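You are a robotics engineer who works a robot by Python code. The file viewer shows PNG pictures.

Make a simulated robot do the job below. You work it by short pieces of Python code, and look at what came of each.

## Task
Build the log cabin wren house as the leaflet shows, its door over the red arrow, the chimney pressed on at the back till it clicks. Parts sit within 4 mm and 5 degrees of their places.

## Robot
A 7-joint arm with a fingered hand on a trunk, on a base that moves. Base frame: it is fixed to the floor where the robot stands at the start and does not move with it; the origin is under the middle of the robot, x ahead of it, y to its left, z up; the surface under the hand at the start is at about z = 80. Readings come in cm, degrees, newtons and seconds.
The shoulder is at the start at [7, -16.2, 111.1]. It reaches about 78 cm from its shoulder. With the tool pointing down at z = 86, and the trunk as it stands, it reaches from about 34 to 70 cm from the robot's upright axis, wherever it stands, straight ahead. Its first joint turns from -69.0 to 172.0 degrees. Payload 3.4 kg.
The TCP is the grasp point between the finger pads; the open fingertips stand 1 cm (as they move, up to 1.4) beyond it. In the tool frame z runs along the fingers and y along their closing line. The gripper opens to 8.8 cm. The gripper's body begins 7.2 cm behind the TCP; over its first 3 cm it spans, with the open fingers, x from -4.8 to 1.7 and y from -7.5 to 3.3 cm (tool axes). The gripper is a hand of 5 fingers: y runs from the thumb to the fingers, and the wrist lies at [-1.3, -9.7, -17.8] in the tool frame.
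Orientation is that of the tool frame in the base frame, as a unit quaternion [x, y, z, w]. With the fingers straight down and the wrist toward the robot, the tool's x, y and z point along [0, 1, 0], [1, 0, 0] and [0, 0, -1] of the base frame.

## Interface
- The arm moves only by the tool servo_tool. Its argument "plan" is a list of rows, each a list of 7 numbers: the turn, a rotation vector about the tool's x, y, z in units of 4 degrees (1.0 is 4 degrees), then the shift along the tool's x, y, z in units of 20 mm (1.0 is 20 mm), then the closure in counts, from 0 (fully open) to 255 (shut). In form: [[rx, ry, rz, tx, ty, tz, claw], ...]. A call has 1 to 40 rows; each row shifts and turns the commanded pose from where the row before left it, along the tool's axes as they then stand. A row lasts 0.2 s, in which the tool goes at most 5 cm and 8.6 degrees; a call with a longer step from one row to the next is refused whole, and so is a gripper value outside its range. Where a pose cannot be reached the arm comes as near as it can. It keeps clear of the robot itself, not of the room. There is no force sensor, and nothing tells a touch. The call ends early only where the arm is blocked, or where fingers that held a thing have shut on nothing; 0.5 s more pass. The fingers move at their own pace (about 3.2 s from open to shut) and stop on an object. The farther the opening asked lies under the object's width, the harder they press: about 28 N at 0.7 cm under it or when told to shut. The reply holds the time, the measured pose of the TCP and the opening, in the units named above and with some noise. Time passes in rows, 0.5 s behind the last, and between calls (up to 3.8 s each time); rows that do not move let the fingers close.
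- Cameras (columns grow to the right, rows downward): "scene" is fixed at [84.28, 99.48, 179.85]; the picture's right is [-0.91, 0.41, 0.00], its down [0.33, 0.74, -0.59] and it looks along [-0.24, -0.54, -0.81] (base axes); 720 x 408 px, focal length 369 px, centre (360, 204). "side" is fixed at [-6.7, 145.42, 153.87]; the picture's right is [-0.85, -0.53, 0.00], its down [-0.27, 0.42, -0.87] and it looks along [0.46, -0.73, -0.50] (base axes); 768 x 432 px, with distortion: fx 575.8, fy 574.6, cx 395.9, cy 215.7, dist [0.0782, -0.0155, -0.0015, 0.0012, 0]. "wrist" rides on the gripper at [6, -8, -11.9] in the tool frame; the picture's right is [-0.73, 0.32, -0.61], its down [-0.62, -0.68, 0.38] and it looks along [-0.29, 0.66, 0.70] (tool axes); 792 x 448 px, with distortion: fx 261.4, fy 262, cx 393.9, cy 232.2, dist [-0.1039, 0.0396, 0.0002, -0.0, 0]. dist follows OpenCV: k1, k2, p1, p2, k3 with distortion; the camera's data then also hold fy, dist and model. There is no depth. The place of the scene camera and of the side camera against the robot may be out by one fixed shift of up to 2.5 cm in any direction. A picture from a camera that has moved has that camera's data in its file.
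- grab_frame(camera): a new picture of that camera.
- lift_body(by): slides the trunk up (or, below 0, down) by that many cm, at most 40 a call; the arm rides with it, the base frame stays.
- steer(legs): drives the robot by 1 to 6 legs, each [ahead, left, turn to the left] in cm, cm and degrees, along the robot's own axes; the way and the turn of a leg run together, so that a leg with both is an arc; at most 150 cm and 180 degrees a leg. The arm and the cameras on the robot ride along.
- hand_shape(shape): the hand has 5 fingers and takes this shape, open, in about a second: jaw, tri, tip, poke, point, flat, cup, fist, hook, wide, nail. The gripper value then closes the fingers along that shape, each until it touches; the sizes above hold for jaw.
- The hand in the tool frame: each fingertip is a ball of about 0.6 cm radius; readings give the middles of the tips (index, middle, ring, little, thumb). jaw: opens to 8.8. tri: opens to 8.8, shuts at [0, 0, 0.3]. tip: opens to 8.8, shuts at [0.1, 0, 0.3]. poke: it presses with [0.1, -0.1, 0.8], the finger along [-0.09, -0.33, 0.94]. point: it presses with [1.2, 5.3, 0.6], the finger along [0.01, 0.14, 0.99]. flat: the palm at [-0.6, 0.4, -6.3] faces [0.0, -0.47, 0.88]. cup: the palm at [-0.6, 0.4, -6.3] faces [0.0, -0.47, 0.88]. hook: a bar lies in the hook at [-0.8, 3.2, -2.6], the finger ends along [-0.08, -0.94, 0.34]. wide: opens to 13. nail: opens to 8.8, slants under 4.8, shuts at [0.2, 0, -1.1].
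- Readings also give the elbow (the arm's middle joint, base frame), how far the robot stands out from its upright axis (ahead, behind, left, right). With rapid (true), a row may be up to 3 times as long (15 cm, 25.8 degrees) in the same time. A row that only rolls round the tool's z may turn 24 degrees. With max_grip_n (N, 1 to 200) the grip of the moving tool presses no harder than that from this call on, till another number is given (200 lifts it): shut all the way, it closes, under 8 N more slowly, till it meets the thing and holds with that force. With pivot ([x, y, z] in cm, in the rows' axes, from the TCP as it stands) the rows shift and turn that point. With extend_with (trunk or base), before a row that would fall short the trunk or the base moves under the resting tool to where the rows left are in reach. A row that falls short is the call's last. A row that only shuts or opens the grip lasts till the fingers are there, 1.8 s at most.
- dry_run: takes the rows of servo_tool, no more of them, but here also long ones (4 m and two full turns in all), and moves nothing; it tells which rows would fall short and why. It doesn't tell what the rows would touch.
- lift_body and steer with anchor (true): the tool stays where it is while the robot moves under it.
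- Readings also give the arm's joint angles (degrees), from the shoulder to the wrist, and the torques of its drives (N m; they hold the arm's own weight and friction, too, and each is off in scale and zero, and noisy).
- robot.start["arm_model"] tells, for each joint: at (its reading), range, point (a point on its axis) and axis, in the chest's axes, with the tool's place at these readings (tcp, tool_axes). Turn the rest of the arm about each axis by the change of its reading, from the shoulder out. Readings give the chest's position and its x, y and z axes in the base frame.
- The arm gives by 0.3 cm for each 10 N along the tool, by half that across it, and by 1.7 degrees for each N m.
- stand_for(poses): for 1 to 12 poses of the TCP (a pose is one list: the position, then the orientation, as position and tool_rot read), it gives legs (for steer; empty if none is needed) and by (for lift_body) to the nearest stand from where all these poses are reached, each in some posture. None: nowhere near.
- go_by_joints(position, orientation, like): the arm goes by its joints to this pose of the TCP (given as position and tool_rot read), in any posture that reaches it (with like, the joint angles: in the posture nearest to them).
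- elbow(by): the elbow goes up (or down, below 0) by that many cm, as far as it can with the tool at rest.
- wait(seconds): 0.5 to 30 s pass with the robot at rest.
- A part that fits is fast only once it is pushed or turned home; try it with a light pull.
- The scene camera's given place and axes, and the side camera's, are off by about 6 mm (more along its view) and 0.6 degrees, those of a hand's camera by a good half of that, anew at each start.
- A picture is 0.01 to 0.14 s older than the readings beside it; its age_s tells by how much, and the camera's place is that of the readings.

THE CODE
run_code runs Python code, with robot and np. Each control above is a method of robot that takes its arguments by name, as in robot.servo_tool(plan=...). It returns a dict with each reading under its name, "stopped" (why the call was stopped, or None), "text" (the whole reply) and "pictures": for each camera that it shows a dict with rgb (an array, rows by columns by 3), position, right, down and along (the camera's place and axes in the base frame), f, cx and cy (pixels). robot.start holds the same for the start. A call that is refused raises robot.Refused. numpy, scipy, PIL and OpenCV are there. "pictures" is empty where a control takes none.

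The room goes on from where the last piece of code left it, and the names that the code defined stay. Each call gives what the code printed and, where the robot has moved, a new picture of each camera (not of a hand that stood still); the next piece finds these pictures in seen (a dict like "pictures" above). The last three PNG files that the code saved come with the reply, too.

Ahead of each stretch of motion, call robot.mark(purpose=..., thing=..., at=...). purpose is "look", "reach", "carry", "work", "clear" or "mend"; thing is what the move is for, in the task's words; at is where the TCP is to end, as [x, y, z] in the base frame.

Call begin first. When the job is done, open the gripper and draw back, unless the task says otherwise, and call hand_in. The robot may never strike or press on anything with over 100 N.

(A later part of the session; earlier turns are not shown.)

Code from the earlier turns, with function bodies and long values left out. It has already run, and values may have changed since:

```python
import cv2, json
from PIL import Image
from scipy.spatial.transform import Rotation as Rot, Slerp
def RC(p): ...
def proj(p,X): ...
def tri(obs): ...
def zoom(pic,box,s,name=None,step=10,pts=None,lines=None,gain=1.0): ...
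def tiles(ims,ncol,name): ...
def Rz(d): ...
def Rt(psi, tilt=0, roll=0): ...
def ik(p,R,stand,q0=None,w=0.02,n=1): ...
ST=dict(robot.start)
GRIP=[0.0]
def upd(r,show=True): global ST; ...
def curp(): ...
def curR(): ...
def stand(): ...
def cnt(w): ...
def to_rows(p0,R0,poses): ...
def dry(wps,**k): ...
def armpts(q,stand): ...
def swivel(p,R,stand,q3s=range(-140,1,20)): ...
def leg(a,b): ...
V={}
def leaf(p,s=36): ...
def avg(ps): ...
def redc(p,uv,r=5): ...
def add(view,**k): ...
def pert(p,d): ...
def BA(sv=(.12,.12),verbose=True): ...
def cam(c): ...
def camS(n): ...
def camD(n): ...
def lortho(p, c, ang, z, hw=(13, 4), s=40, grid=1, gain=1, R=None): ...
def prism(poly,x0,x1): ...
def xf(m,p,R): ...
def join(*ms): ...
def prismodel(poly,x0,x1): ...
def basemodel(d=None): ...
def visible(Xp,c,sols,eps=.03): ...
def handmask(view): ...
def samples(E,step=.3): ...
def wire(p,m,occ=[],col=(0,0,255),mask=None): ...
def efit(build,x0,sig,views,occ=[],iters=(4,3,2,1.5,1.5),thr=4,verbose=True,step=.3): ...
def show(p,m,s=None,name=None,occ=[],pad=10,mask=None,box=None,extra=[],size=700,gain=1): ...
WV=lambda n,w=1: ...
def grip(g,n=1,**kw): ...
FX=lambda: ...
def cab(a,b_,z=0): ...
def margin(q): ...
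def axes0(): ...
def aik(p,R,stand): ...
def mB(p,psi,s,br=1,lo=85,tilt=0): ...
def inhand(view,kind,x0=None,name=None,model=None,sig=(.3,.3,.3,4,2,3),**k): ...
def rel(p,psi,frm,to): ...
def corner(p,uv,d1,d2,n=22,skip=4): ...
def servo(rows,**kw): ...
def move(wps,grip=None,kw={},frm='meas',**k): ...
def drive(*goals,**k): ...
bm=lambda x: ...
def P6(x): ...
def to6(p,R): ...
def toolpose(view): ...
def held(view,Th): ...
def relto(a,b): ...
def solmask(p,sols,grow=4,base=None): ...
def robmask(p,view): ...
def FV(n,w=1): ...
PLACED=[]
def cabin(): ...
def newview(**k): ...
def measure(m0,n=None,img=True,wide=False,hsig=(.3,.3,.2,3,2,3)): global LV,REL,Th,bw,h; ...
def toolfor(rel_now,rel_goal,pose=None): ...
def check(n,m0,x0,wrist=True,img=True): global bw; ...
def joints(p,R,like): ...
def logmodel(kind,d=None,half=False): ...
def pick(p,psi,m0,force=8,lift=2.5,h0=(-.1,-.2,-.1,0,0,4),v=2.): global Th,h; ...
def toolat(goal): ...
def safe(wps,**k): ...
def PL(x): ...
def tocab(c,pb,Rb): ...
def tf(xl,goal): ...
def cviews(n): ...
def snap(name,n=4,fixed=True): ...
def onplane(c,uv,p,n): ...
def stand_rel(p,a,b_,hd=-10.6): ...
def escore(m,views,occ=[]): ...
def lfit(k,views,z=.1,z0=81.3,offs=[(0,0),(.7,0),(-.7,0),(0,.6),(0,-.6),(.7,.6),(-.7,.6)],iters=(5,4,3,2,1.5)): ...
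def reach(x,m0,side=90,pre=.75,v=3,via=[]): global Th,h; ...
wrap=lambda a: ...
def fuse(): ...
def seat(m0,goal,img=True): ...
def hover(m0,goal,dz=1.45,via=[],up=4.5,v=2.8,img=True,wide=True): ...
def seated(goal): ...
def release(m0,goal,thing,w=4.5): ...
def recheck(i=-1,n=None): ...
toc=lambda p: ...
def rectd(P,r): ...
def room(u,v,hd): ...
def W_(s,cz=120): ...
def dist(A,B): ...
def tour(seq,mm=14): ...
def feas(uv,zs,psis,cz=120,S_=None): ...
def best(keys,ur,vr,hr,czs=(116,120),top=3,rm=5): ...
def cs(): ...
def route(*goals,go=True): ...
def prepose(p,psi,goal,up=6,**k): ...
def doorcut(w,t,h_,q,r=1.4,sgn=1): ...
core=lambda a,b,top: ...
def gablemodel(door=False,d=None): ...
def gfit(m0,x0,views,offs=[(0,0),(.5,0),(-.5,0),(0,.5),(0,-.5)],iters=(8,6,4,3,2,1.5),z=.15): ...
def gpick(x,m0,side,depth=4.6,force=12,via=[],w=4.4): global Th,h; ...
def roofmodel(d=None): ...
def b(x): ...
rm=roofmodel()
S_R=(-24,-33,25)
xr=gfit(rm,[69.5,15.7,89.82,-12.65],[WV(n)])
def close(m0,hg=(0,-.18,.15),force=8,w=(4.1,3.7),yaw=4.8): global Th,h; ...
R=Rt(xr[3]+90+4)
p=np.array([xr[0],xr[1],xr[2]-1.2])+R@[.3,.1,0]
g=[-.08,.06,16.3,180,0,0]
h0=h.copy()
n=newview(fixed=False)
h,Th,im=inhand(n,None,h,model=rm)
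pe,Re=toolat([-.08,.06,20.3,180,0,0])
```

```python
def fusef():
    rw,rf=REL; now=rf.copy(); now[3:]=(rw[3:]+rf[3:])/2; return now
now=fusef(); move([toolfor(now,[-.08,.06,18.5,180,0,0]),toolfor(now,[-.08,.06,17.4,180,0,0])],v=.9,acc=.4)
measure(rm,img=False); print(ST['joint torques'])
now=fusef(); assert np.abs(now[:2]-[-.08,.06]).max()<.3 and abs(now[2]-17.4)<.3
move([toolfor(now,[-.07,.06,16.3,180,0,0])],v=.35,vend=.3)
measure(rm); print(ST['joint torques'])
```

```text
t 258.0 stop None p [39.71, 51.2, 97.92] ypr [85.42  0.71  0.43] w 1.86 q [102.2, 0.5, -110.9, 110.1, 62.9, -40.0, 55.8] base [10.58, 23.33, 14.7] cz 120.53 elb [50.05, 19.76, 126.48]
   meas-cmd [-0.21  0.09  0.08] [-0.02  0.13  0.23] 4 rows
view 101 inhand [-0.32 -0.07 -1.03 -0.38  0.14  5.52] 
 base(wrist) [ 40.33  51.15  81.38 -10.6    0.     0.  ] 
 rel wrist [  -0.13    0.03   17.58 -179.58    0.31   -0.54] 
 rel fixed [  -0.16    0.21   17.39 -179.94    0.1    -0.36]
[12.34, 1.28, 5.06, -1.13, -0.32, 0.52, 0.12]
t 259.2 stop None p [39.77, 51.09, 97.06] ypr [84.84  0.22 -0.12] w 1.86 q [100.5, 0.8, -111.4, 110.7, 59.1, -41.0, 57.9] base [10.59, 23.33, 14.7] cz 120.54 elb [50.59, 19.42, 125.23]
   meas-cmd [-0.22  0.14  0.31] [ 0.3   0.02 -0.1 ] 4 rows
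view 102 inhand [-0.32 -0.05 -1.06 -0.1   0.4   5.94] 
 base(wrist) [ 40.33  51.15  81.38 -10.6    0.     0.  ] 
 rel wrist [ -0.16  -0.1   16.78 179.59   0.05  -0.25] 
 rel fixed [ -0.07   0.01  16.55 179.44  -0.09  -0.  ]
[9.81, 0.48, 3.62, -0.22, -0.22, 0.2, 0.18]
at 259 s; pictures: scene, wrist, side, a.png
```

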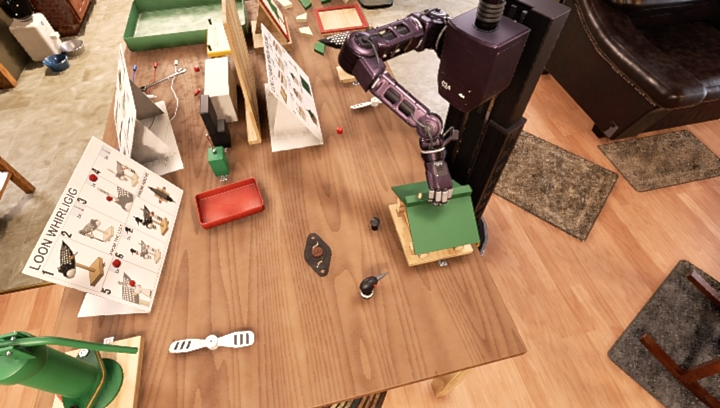

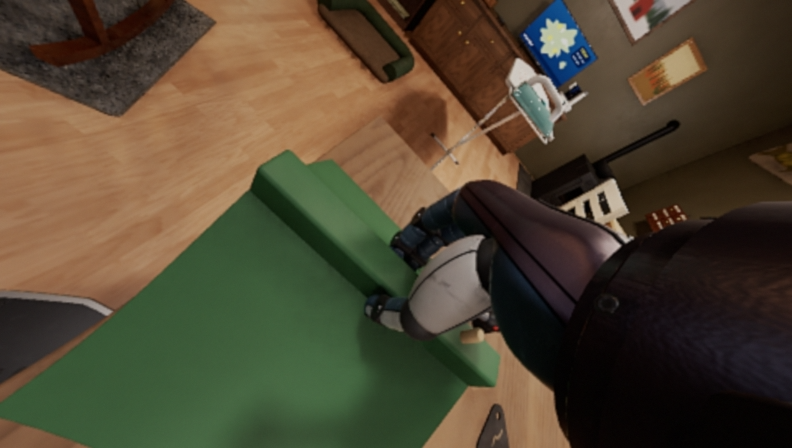

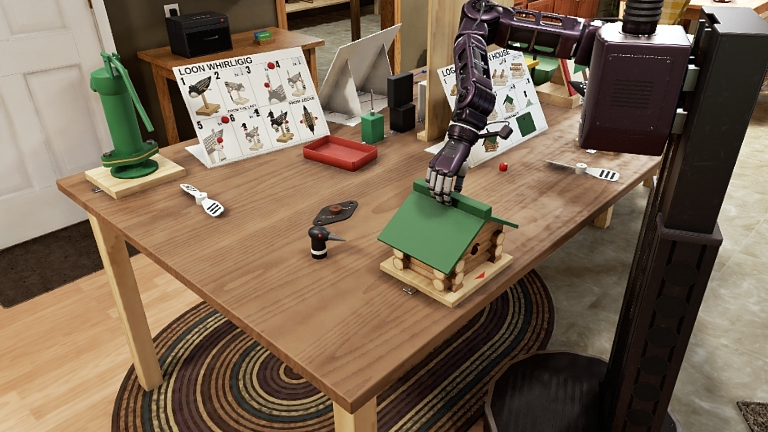

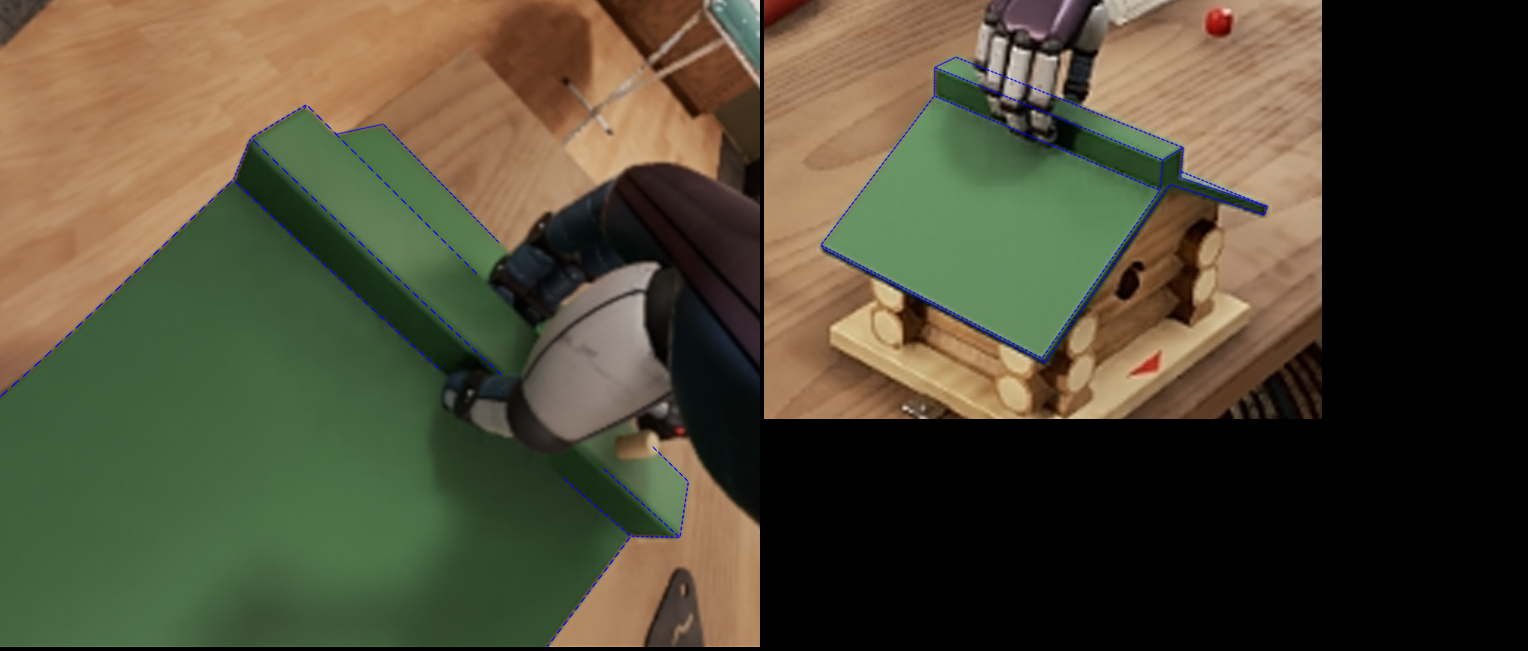

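```python
now=fusef(); PLACED.append((rm,now[:3].copy(),Rz(now[3])))
robot.mark(purpose='clear',thing='roof (step 7)',at=(curp()+[0,0,5]).tolist()); grip(cnt(3.8))
n=newview()
tiles([zoom(V['45']['W'],(460,365,535,425),6,gain=1.8),zoom(V['67']['W'],(255,65,320,130),6,gain=1.8),zoom(V['73']['W'],(65,115,165,205),4.2,gain=1.8),zoom(V['29']['W'],(485,120,555,175),6,gain=1.8),zoom(V[n]['W'],(450,315,500,355),9,gain=1.2),zoom(V['96']['W'],(345,352,380,382),12,gain=1.2)],3,'a.png')
```

```text
t 260.4 stop None p [39.82, 51.11, 96.82] ypr [84.84  0.34 -0.13] w 3.68 q [100.4, 0.7, -111.4, 110.6, 59.1, -41.0, 57.9] base [10.58, 23.33, 14.7] cz 120.53 elb [50.49, 19.5, 125.03]
[[0.54, 2.45, 0.3], [-0.88, 2.43, 0.45], [-2.3, 2.5, 0.04], [-3.58, 2.68, -0.92], [0.02, -2.66, 0.37]]
at 260 s; pictures: scene, wrist, side, a.png
```

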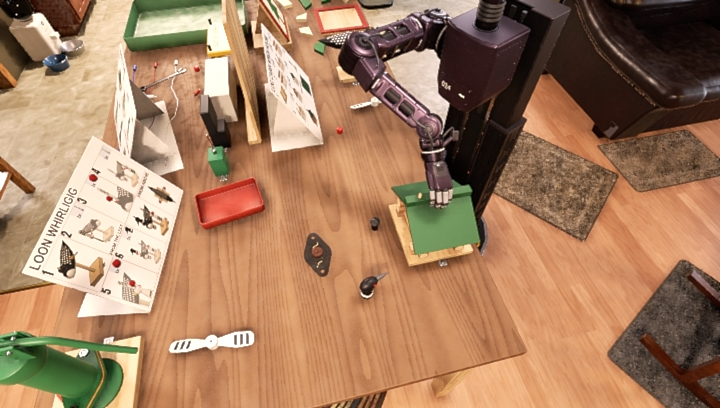

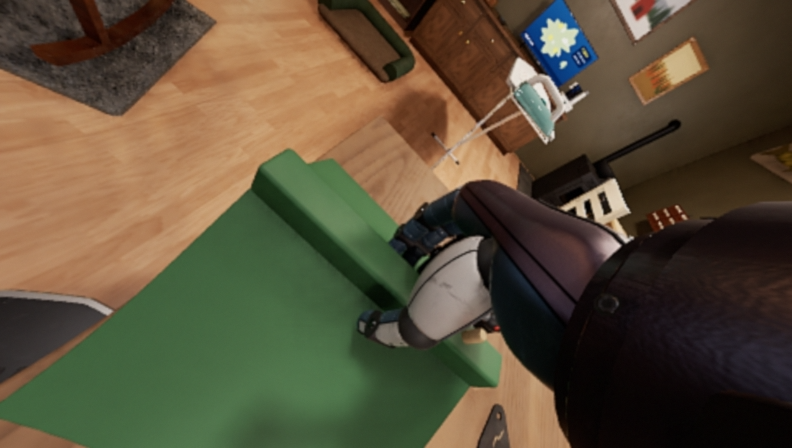

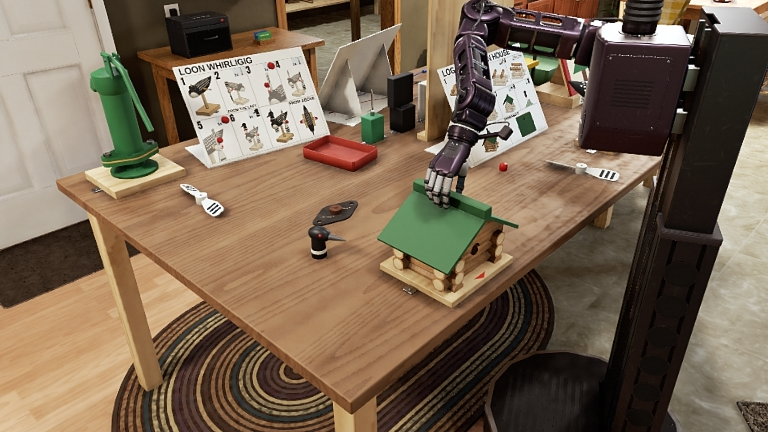

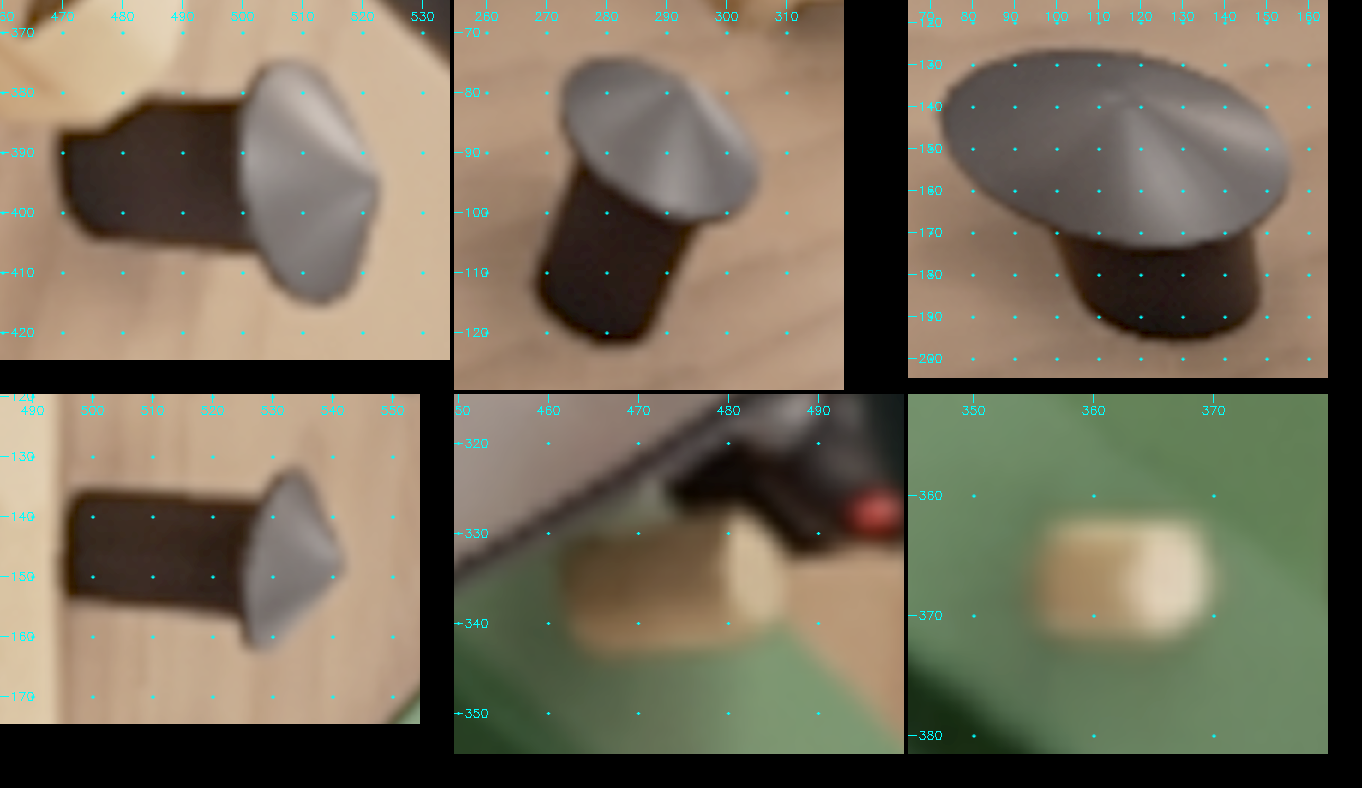

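```python
def circ(r,z,n=24): a=np.linspace(0,2*np.pi,n+1); P=np.c_[r*np.cos(a),r*np.sin(a),np.full(n+1,z)]; return P
def ring(P): return [[P[i],P[i+1]] for i in range(len(P)-1)]
def frust(r0,z0,r1,z1,c):
    rc=r0+(r1-r0)*(c[2]-z0)/(z1-z0); d=np.hypot(c[0],c[1]); k=np.arccos(np.clip(rc/d,-1,1)); a=np.arctan2(c[1],c[0]); s=1 if abs(rc/d)<1 else .3
    return [[(s*r0*np.cos(t),s*r0*np.sin(t),z0),(s*r1*np.cos(t),s*r1*np.sin(t),z1-(1-s)*.3)] for t in(a-k,a+k)]
CH=dict(r=1.0,h=3.8,R=1.5,H=4.8)
def chimmodel(p,R,cp,d=None):
    d=d or CH; c=R.T@(cp-p)
    E=ring(circ(d['r'],0))+ring(circ(d['R'],d['h']))+frust(d['r'],0,d['r'],d['h'],c)+frust(d['R'],d['h'],.12,d['H'],c)
    return xf((np.array(E,float),[np.r_[circ(d['r']-.02,0),circ(d['r']-.02,d['h'])],np.r_[circ(d['R'],d['h']),circ(.12,d['H'])]]),p,R)
PG=dict(r=.45,h=1.4)
def pegmodel(p,R,cp,d=None):
    d=d or PG; c=R.T@(cp-p); E=ring(circ(d['r'],0,12))+ring(circ(d['r'],d['h'],12))+frust(d['r'],0,d['r'],d['h'],c)
    return xf((np.array(E,float),[np.r_[circ(d['r'],0),circ(d['r'],d['h'])]]),p,R)
def efitv(build,x0,sig,views,occ=[],**k):
    """build(x,i,camera position)->model; every view gets its own far-apart copy of the world"""
    vs=[];offs=[];oc=[]
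    for i,(p,m,w) in enumerate(views):
        # camera frame, stacked sideways so no view sees another's copy
        R=RC(p); t=np.array([1000.*i,0,0])-R@p['position']; offs.append((t,R)); q=dict(p); q['position']=np.array([1000.*i,0,0]); q['right'],q['down'],q['along']=np.eye(3); vs.append((q,m,w)); oc+=[s@R.T+t for s in occ]
    return efit(lambda x:join(*[xf(build(x,i,views[i][0]['position']),*offs[i]) for i in range(len(views))]),x0,sig,vs,occ=oc,**{**dict(step=.12),**k})
vn=['45','67','73','29','96']
def b(x,i,cp):
    d=dict(zip(['r','h','R','H'],x[:4])); return chimmodel(x[4:7]+x[7+3*i:10+3*i],np.eye(3),cp,d)
print(tri([(cam('45'),(522,395.5)),(cam('67'),(293,80.5)),(cam('73'),(113,137.5)),(cam('29'),(541.5,148))]))
x=efitv(b,[1,3.8,1.5,4.8,55.45,43.9,79.9]+[0]*15,[.1,.3,.1,.3,.3,.3,.1]+[.1]*15,[WV(v) for v in vn],iters=(6,4,3,2,1.5))
CH.update(zip(['r','h','R','H'],x[:4])); xc=x[4:7]
ims=[show(cam(v),b(x,i,cam(v)['position']),size=300) for i,v in enumerate(vn[:3])]
# peg in the roof's frame, from the in-hand views
h,Th,_=inhand(n,None,h,model=rm); pr,Rr=held(n,Th); fr=[(pr,Rr@Rz(180)),(xr[:3],Rz(xr[3]))]
def b(x,i,cp): return pegmodel(fr[i][0]+fr[i][1]@[x[2],x[3],0],fr[i][1],cp,dict(r=x[0],h=x[1]))
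vs=[(cam(n),None,1),(cam('96'),None,1)]
x=efitv(b,[.45,1.4,5.5,0],[.1,.2,.2,.1],vs,iters=(4,3,2,1.5)); PG.update(r=x[0],h=x[1])
tiles(ims+[show(v[0],b(x,i,v[0]['position']),size=300) for i,v in enumerate(vs)],5,'a.png')
PEG=pr+Rr@Rz(180)@[x[2],x[3],0]; print('peg foot',PEG)
```

```text
(array([55.21, 43.78, 84.81]), [0.1, 0.13, 0.01, 0.11])
fit [ 1.07  3.73  1.6   4.79 55.35 43.72 79.99  0.04  0.05  0.02 -0.13 -0.07
  0.   -0.2  -0.03  0.02  0.05  0.    0.07  0.22  0.03 -0.02] sd [0.01 0.02 0.01 0.05 0.06 0.05 0.06 0.08 0.06 0.06 0.06 0.08 0.07 0.06
 0.06 0.07 0.08 0.06 0.06 0.06 0.08 0.08] [(152, 0.25), (170, 0.24), (133, 0.25), (163, 0.26), (144, 0.25)]
fit [-0.35 -0.06 -1.2  -0.15  0.39  5.96] sd [0.01 0.01 0.01 0.07 0.08 0.05] [(238, 0.25)]
fit [0.37 1.37 5.51 0.04] sd [0.01 0.05 0.04 0.03] [(40, 0.48), (42, 0.24)]
peg foot [45.61 50.   98.11]
at 260 s; pictures: a.png
```

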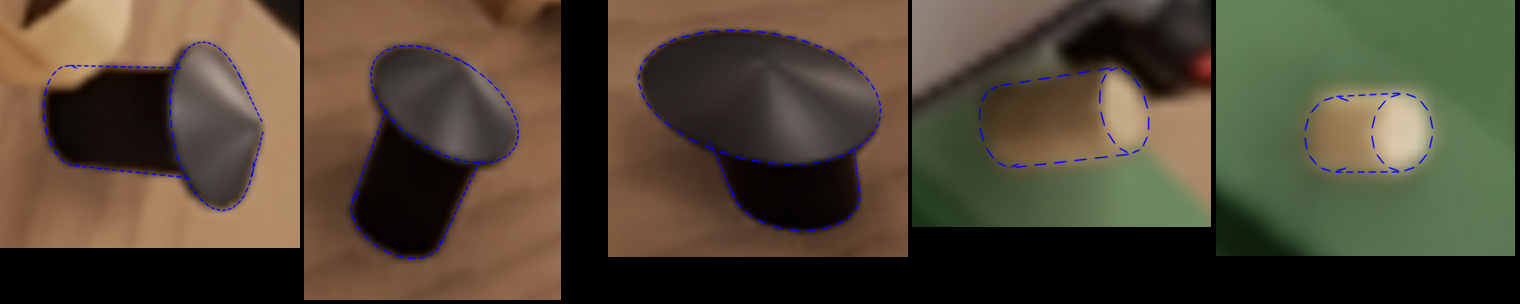

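```python
s=stand()
for dz in(0,8):
    for psi in(25,35,45,55): print(dz,psi,[round(mB(p,psi,(*s[:3],s[3]+dz))) for p in([55.4,43.7,81.7],[55.4,43.7,104],PEG+[0,0,6],PEG+[0,0,1.8])])
recheck(-1,n);
```

```text
0 25 [21, 25, 14, 13]
0 35 [26, 28, 18, 17]
0 45 [32, 31, 21, 21]
0 55 [37, 34, 25, 25]
8 25 [26, 23, 12, 11]
8 35 [31, 26, 16, 15]
8 45 [35, 30, 20, 19]
8 55 [36, 34, 24, 24]
part 10 [ -0.07   0.02  16.54 179.37  -0.09  -0.09]
at 260 s; pictures: none, as the robot has not moved
```

```python
robot.mark(purpose='reach',thing='chimney (step 8)',at=[55.5,43.9,81.75])
Rc=Rt(110)
safe([(curp()+[0,0,6.5],None),([55.8,43.9,103],Rc),([55.6,43.9,92],Rc)],v=2.5,wv=8,blend=3,grip=cnt(4.6))
r=upd(robot.hand_shape(shape='tri')); GRIP[0]=0.; print(r['fingertips'])
n=newview()
def cfit(views,x0,sig=(.4,.4,.1,.1,.1),**k):
    return efitv(lambda x,i,cp:chimmodel(x[:3],Rot.from_rotvec(np.radians([x[3],x[4],0])).as_matrix(),cp),x0,sig,views,**k)
xc1=cfit([WV(n)],[55.5,43.9,79.95,0,0],iters=(8,6,4,3,2,1.5))
show(cam(n),chimmodel(xc1[:3],np.eye(3),cam(n)['position']),name='a.png',size=400,pad=25);
```

```text
t 264.2 stop None p [55.7, 43.9, 92.11] ypr [110.04  -0.02   0.11] w 4.48 q [82.5, 16.8, -100.3, 78.8, 111.1, -47.0, -44.9] base [10.58, 23.33, 14.7] cz 120.84 elb [52.0, 11.07, 116.51]
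   meas-cmd [-0.09  0.14  0.15] [ 0.16  0.14 -0.07] 17 rows
t 265.1 stop None p [55.72, 43.89, 92.14] ypr [109.92  -0.02   0.11] w 8.71 q [82.5, 16.8, -100.3, 78.9, 111.1, -46.9, -44.9] base [10.58, 23.33, 14.7] cz 120.84 elb [52.0, 11.07, 116.51]
[[0.76, 4.81, 0.34], [-0.76, 4.87, 0.38], [-2.08, -0.63, -4.37], [-3.1, -0.68, -4.7], [0.02, -4.95, 0.14]]
fit [55.62 43.78 79.95 -0.01  0.  ] sd [0.02 0.04 0.08 0.1  0.1 ] [(116, 0.25)]
at 265 s; pictures: scene, wrist, side, a.png
```

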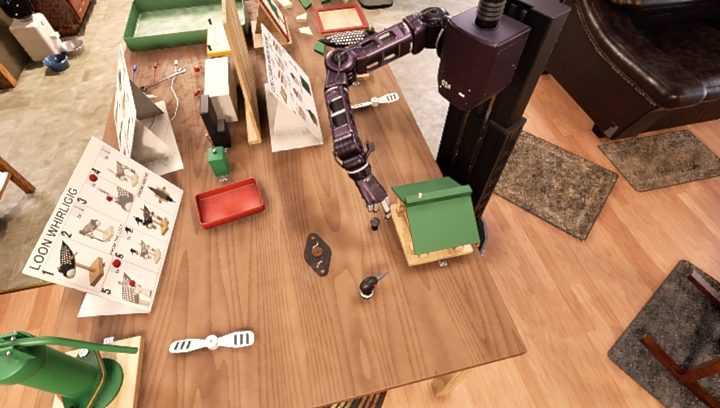

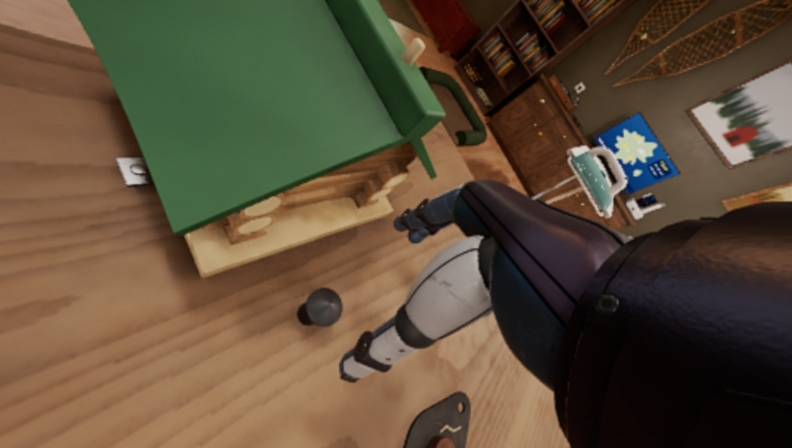

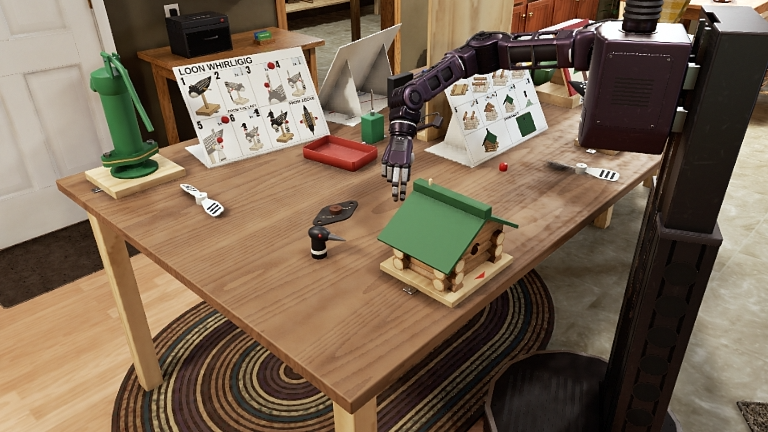

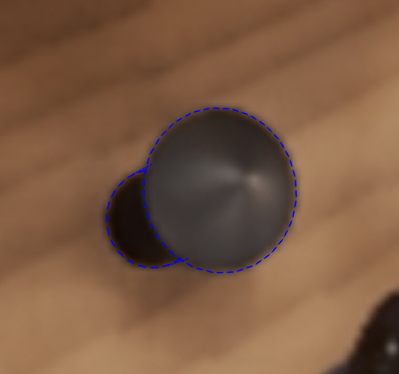

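```python
n=newview(fixed=True)
print(n, curp(), toolpose(n))
print(CH,PG,xc1,PEG)
```

```text
105 [55.72 43.89 92.14] (array([55.83, 43.99, 92.13]), array([[-0.94, -0.34, -0.  ],
       [-0.34,  0.94, -0.  ],
       [ 0.  , -0.  , -1.  ]]))
{'r': np.float64(1.0660389216768045), 'h': np.float64(3.7256199479556797), 'R': np.float64(1.596127489059951), 'H': np.float64(4.789973635094513)} {'r': np.float64(0.37413284172583006), 'h': np.float64(1.366299227784042)} [55.62 43.78 79.95 -0.01  0.  ] [45.61 50.   98.11]
at 265 s; pictures: none, as the robot has not moved
```

```python
c=cam(n)
pc=np.array(xc1[:3])
m=chimmodel(pc,np.eye(3),c['position'])
Image.fromarray(c['rgb']).save('a.png')
ims=[show(c,m,size=500,pad=25)]
for cc in (camS(n),camD(n)):
    ims.append(show(cc,chimmodel(pc,np.eye(3),cc['position']),size=500,pad=25))
tiles(ims,3,'b.png')
tiles([camS(n)['rgb'],camD(n)['rgb']],1,'c.png')
```

```text
at 265 s; pictures: a.png, b.png, c.png
```

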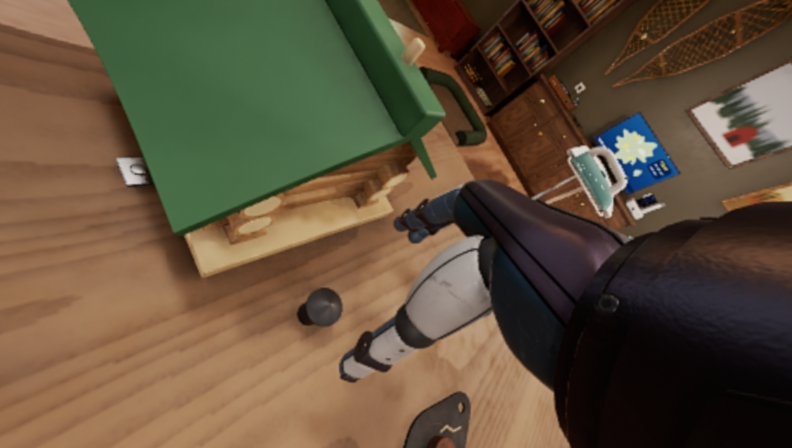

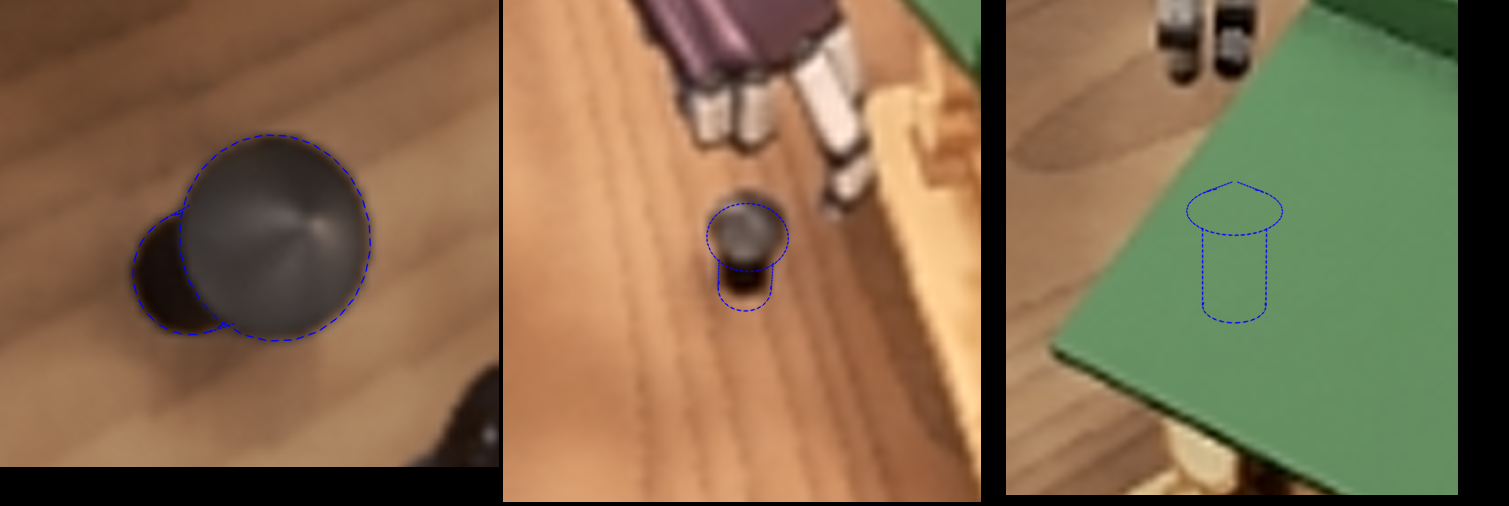

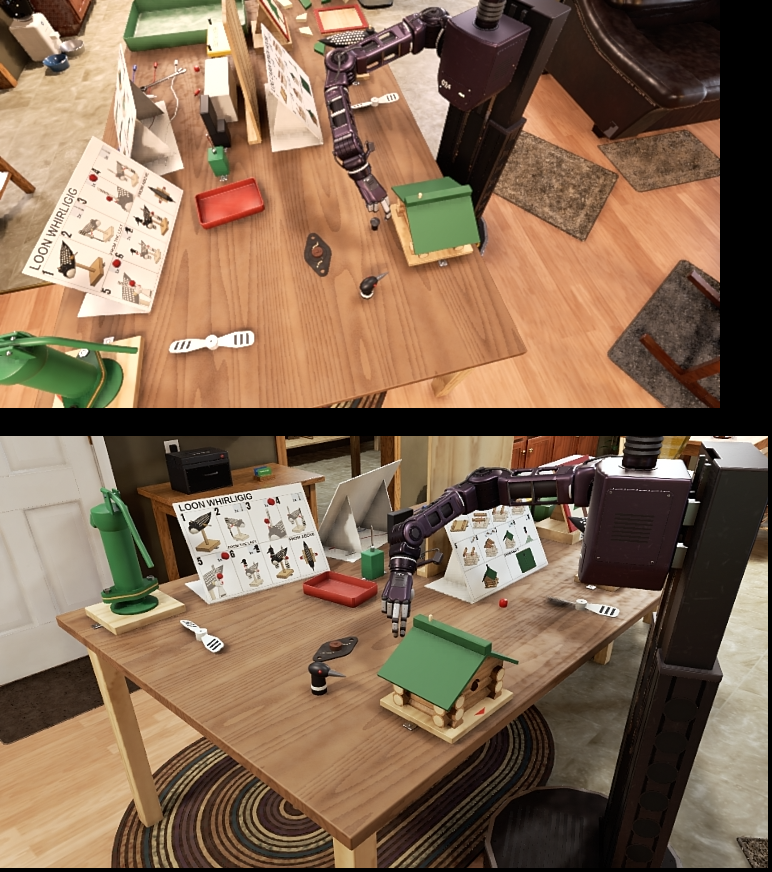

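```python
xc=cfit([WV(n)],xc1,sig=(.4,.4,.05,.1,.1))
tp,tR=toolpose(n)
d=xc[:3]-tp; print(d, tR.T@d)
tgt=curp()+d+np.array([0,0,1.8])-Rt(110)[:,1]*0.05
print(tgt)
robot.mark(purpose='reach',thing='chimney',at=[float(x) for x in tgt])
r=safe([(tgt+[0,0,5],Rt(110),cnt(5.5)),(tgt,Rt(110),cnt(4.6))],v=1.6,vend=.5)
print(r['text'])
n=newview(fixed=True)
c=cam(n); Image.fromarray(c['rgb']).save('a.png')
tiles([show(c,chimmodel(xc[:3],np.eye(3),c['position']),size=700,pad=45),show(camS(n),chimmodel(xc[:3],np.eye(3),camS(n)['position']),size=700,pad=25)],2,'b.png')
```

```text
fit [55.62 43.78 79.95 -0.01  0.  ] sd [0.02 0.03 0.05 0.1  0.1 ] [(115, 0.25)]
[ -0.22  -0.21 -12.17] [ 0.26 -0.11 12.17]
[55.52 43.64 81.77]
t 267.3 stop None p [55.47, 43.37, 81.67] ypr [110.04  -0.02   0.11] w 4.5 q [70.9, 13.7, -101.6, 68.4, 109.9, -42.1, -55.5] base [10.59, 23.33, 14.7] cz 120.2 elb [50.68, 12.34, 109.69]
   meas-cmd [-0.15 -0.1   0.08] [ 0.14  0.25 -0.15] 8 rows
time: 267.3
position: [55.47, 43.37, 81.67]
tool_rot: [-0.174, 0.985, 0.0, -0.001]
gripper_width: 4.5
shape: tri
fingertips: [[0.71, 2.86, 0.26], [-0.75, 2.89, 0.24], [-2.12, -0.58, -4.74], [-3.0, -0.67, -5.18], [-0.01, -2.83, 0.3]]
joint angles: [70.9, 13.7, -101.6, 68.4, 109.9, -42.1, -55.5]
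joint torques: [12.53, -0.82, 3.75, 0.41, 0.17, 0.35, 0.09]
elbow: [50.68, 12.34, 109.69]
joints allow a turn about the tool's z of: [10.0, -40.0]
trunk travel left (down, up): [-68.8, 25.2]
robot x, y, heading: [10.59, 23.33, 14.7]
stands out: [56.2, 26.1, 26.1, 28.0]
chest position: [10.62, 23.44, 120.2]
chest axes: [[0.9671, 0.2545, -0.0011], [-0.2545, 0.9671, 0.0009], [0.0013, -0.0006, 1.0]]
at 267 s; pictures: scene, wrist, side, a.png, b.png
```

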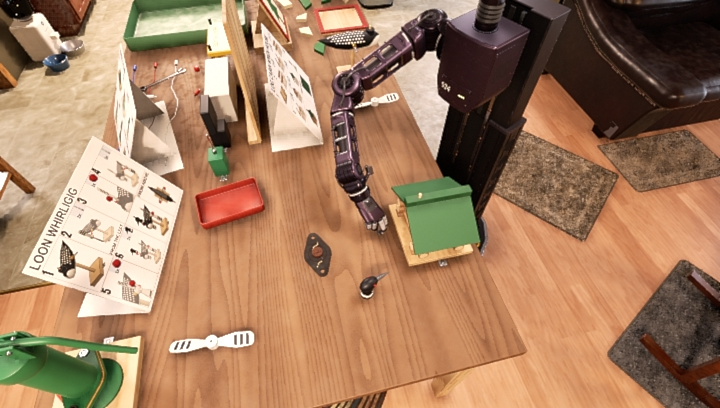

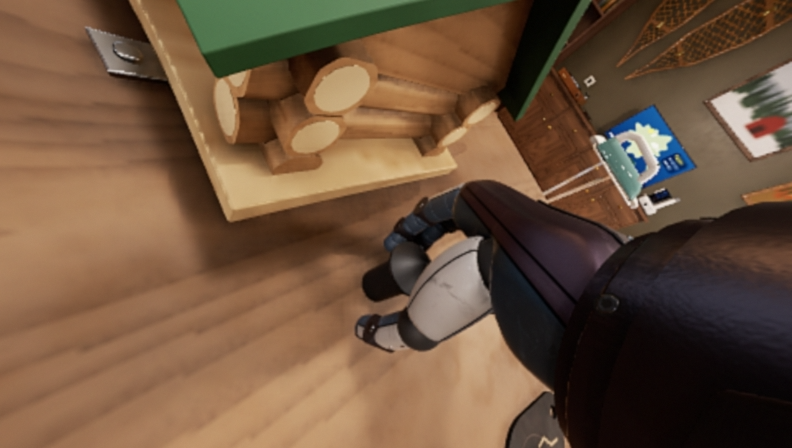

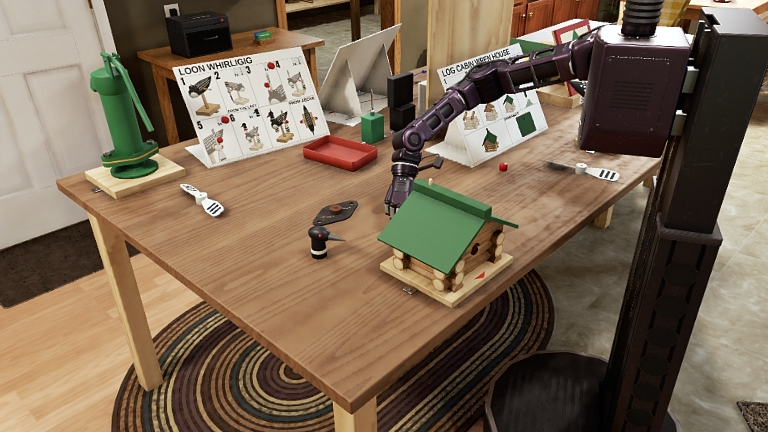

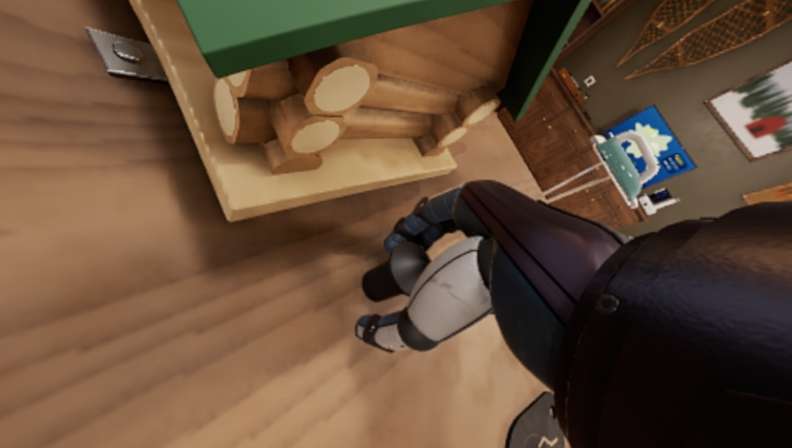

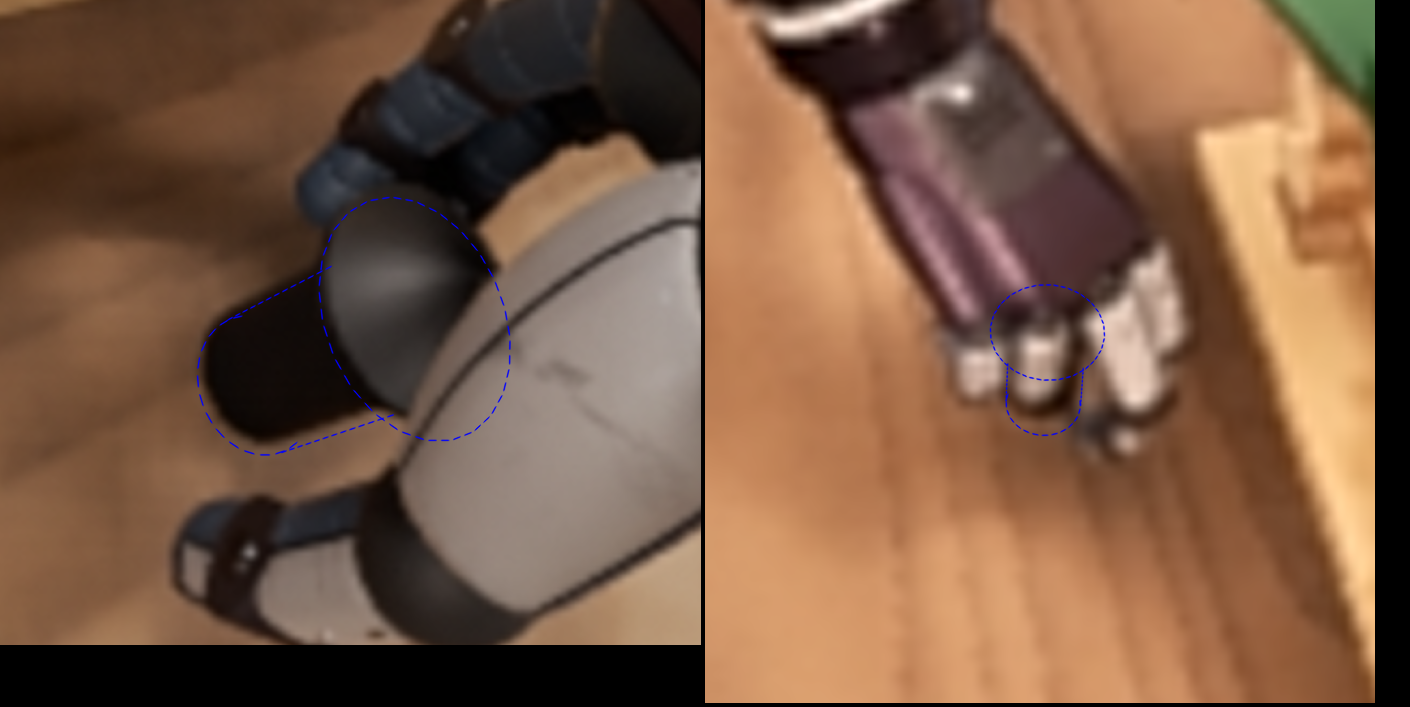

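```python
nA='105'; nB=n
def chmask(poly):
    m=np.zeros((448,792),np.uint8); cv2.fillPoly(m,[np.array(poly)],1); return m
mk=chmask([(407,294),(415,275),(428,260),(450,240),(500,230),(500,350),(400,350)])
xb=cfit([(cam(nB),mk,1)],xc,sig=(.4,.4,.1,.1,.1),iters=(5,3,2,1.5,1.5))
tp,tR=toolpose(nB); print(tp, tR.T@(xb[:3]-tp))
xb2=cfit([(cam(nB),mk,1),WV(nA)],xb,sig=(.4,.4,.4,.1,.1)); print(tR.T@(xb2[:3]-tp))
st=V[nB]['st']; T=np.array(st['fingertips'])@tR.T+tp
c=cam(nB)
im=show(c,chimmodel(xb[:3],np.eye(3),c['position']),size=900,pad=45,extra=[(proj(c,np.array([t+.6*(np.cos(a)*c['right']+np.sin(a)*c['down']) for a in np.linspace(0,6.3,20)])),(255,255,0)) for t in T[[0,1,4]]],name='b.png')
```

```text
fit [55.51 43.92 80.05 -0.04  0.02] sd [0.02 0.04 0.05 0.1  0.1 ] [(105, 0.25)]
[55.51 43.53 81.76] [-0.14  0.36  1.71]
fit [55.49 43.76 80.23 -0.02  0.06] sd [0.01 0.04 0.05 0.1  0.1 ] [(106, 0.26), (94, 0.86)]
[-0.06  0.22  1.53]
at 267 s; pictures: b.png
```

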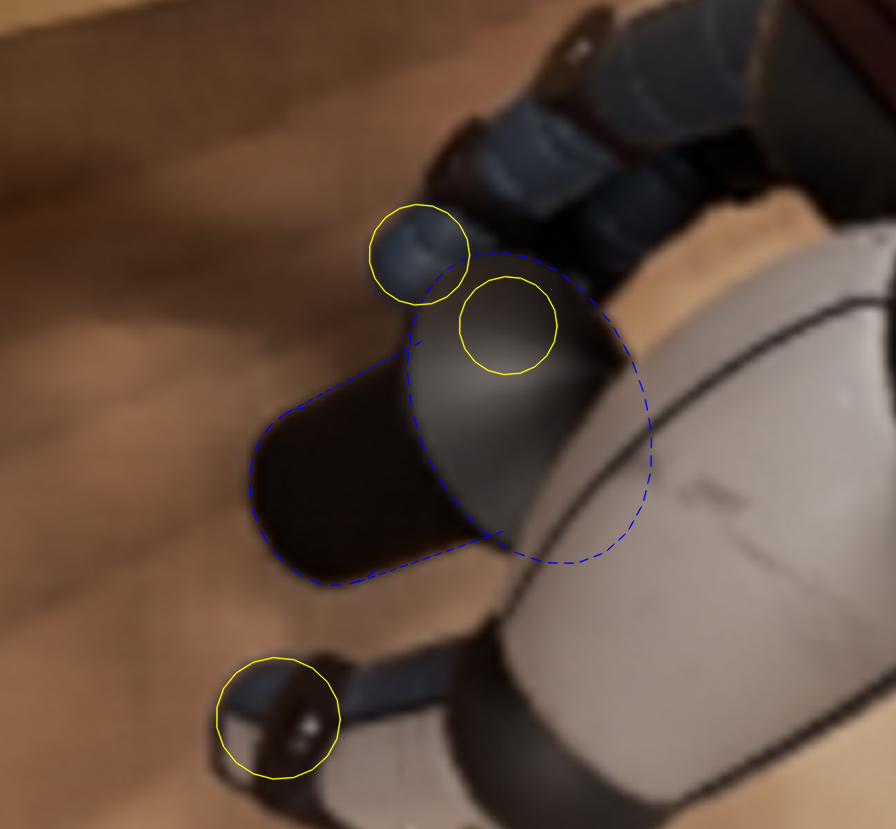

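```python
r=servo([[0,0,0,-.05,.1,0,cnt(4.0)],[0,0,0,0,0,0,255.]],max_grip_n=14)
print(r['fingertips'],r['gripper_width'])
n=newview(fixed=False); nC=n
c=cam(n)
tp,tR=toolpose(n)
p0=tp+tR@np.array([0,.1,1.7])
im=show(c,chimmodel(p0,np.eye(3),c['position']),size=900,pad=45,name='b.png')
zoom(c,(340,220,460,360),7,'a.png',gain=1.8);
```

```text
t 269.4 stop None p [55.5, 43.7, 81.77] ypr [109.92  -0.02   0.11] w 1.4 q [70.9, 13.4, -101.5, 68.0, 109.9, -42.3, -55.5] base [10.58, 23.33, 14.7] cz 120.21 elb [50.41, 12.66, 109.56]
   meas-cmd [-0.14  0.    0.18] [ 0.14  0.25 -0.26] 2 rows
[[0.71, 1.13, 0.39], [-0.8, 1.22, 0.42], [-2.06, -0.61, -5.15], [-3.02, -0.7, -5.61], [-0.06, -1.33, 0.18]] 1.4
at 269 s; pictures: scene, wrist, side, b.png, a.png
```

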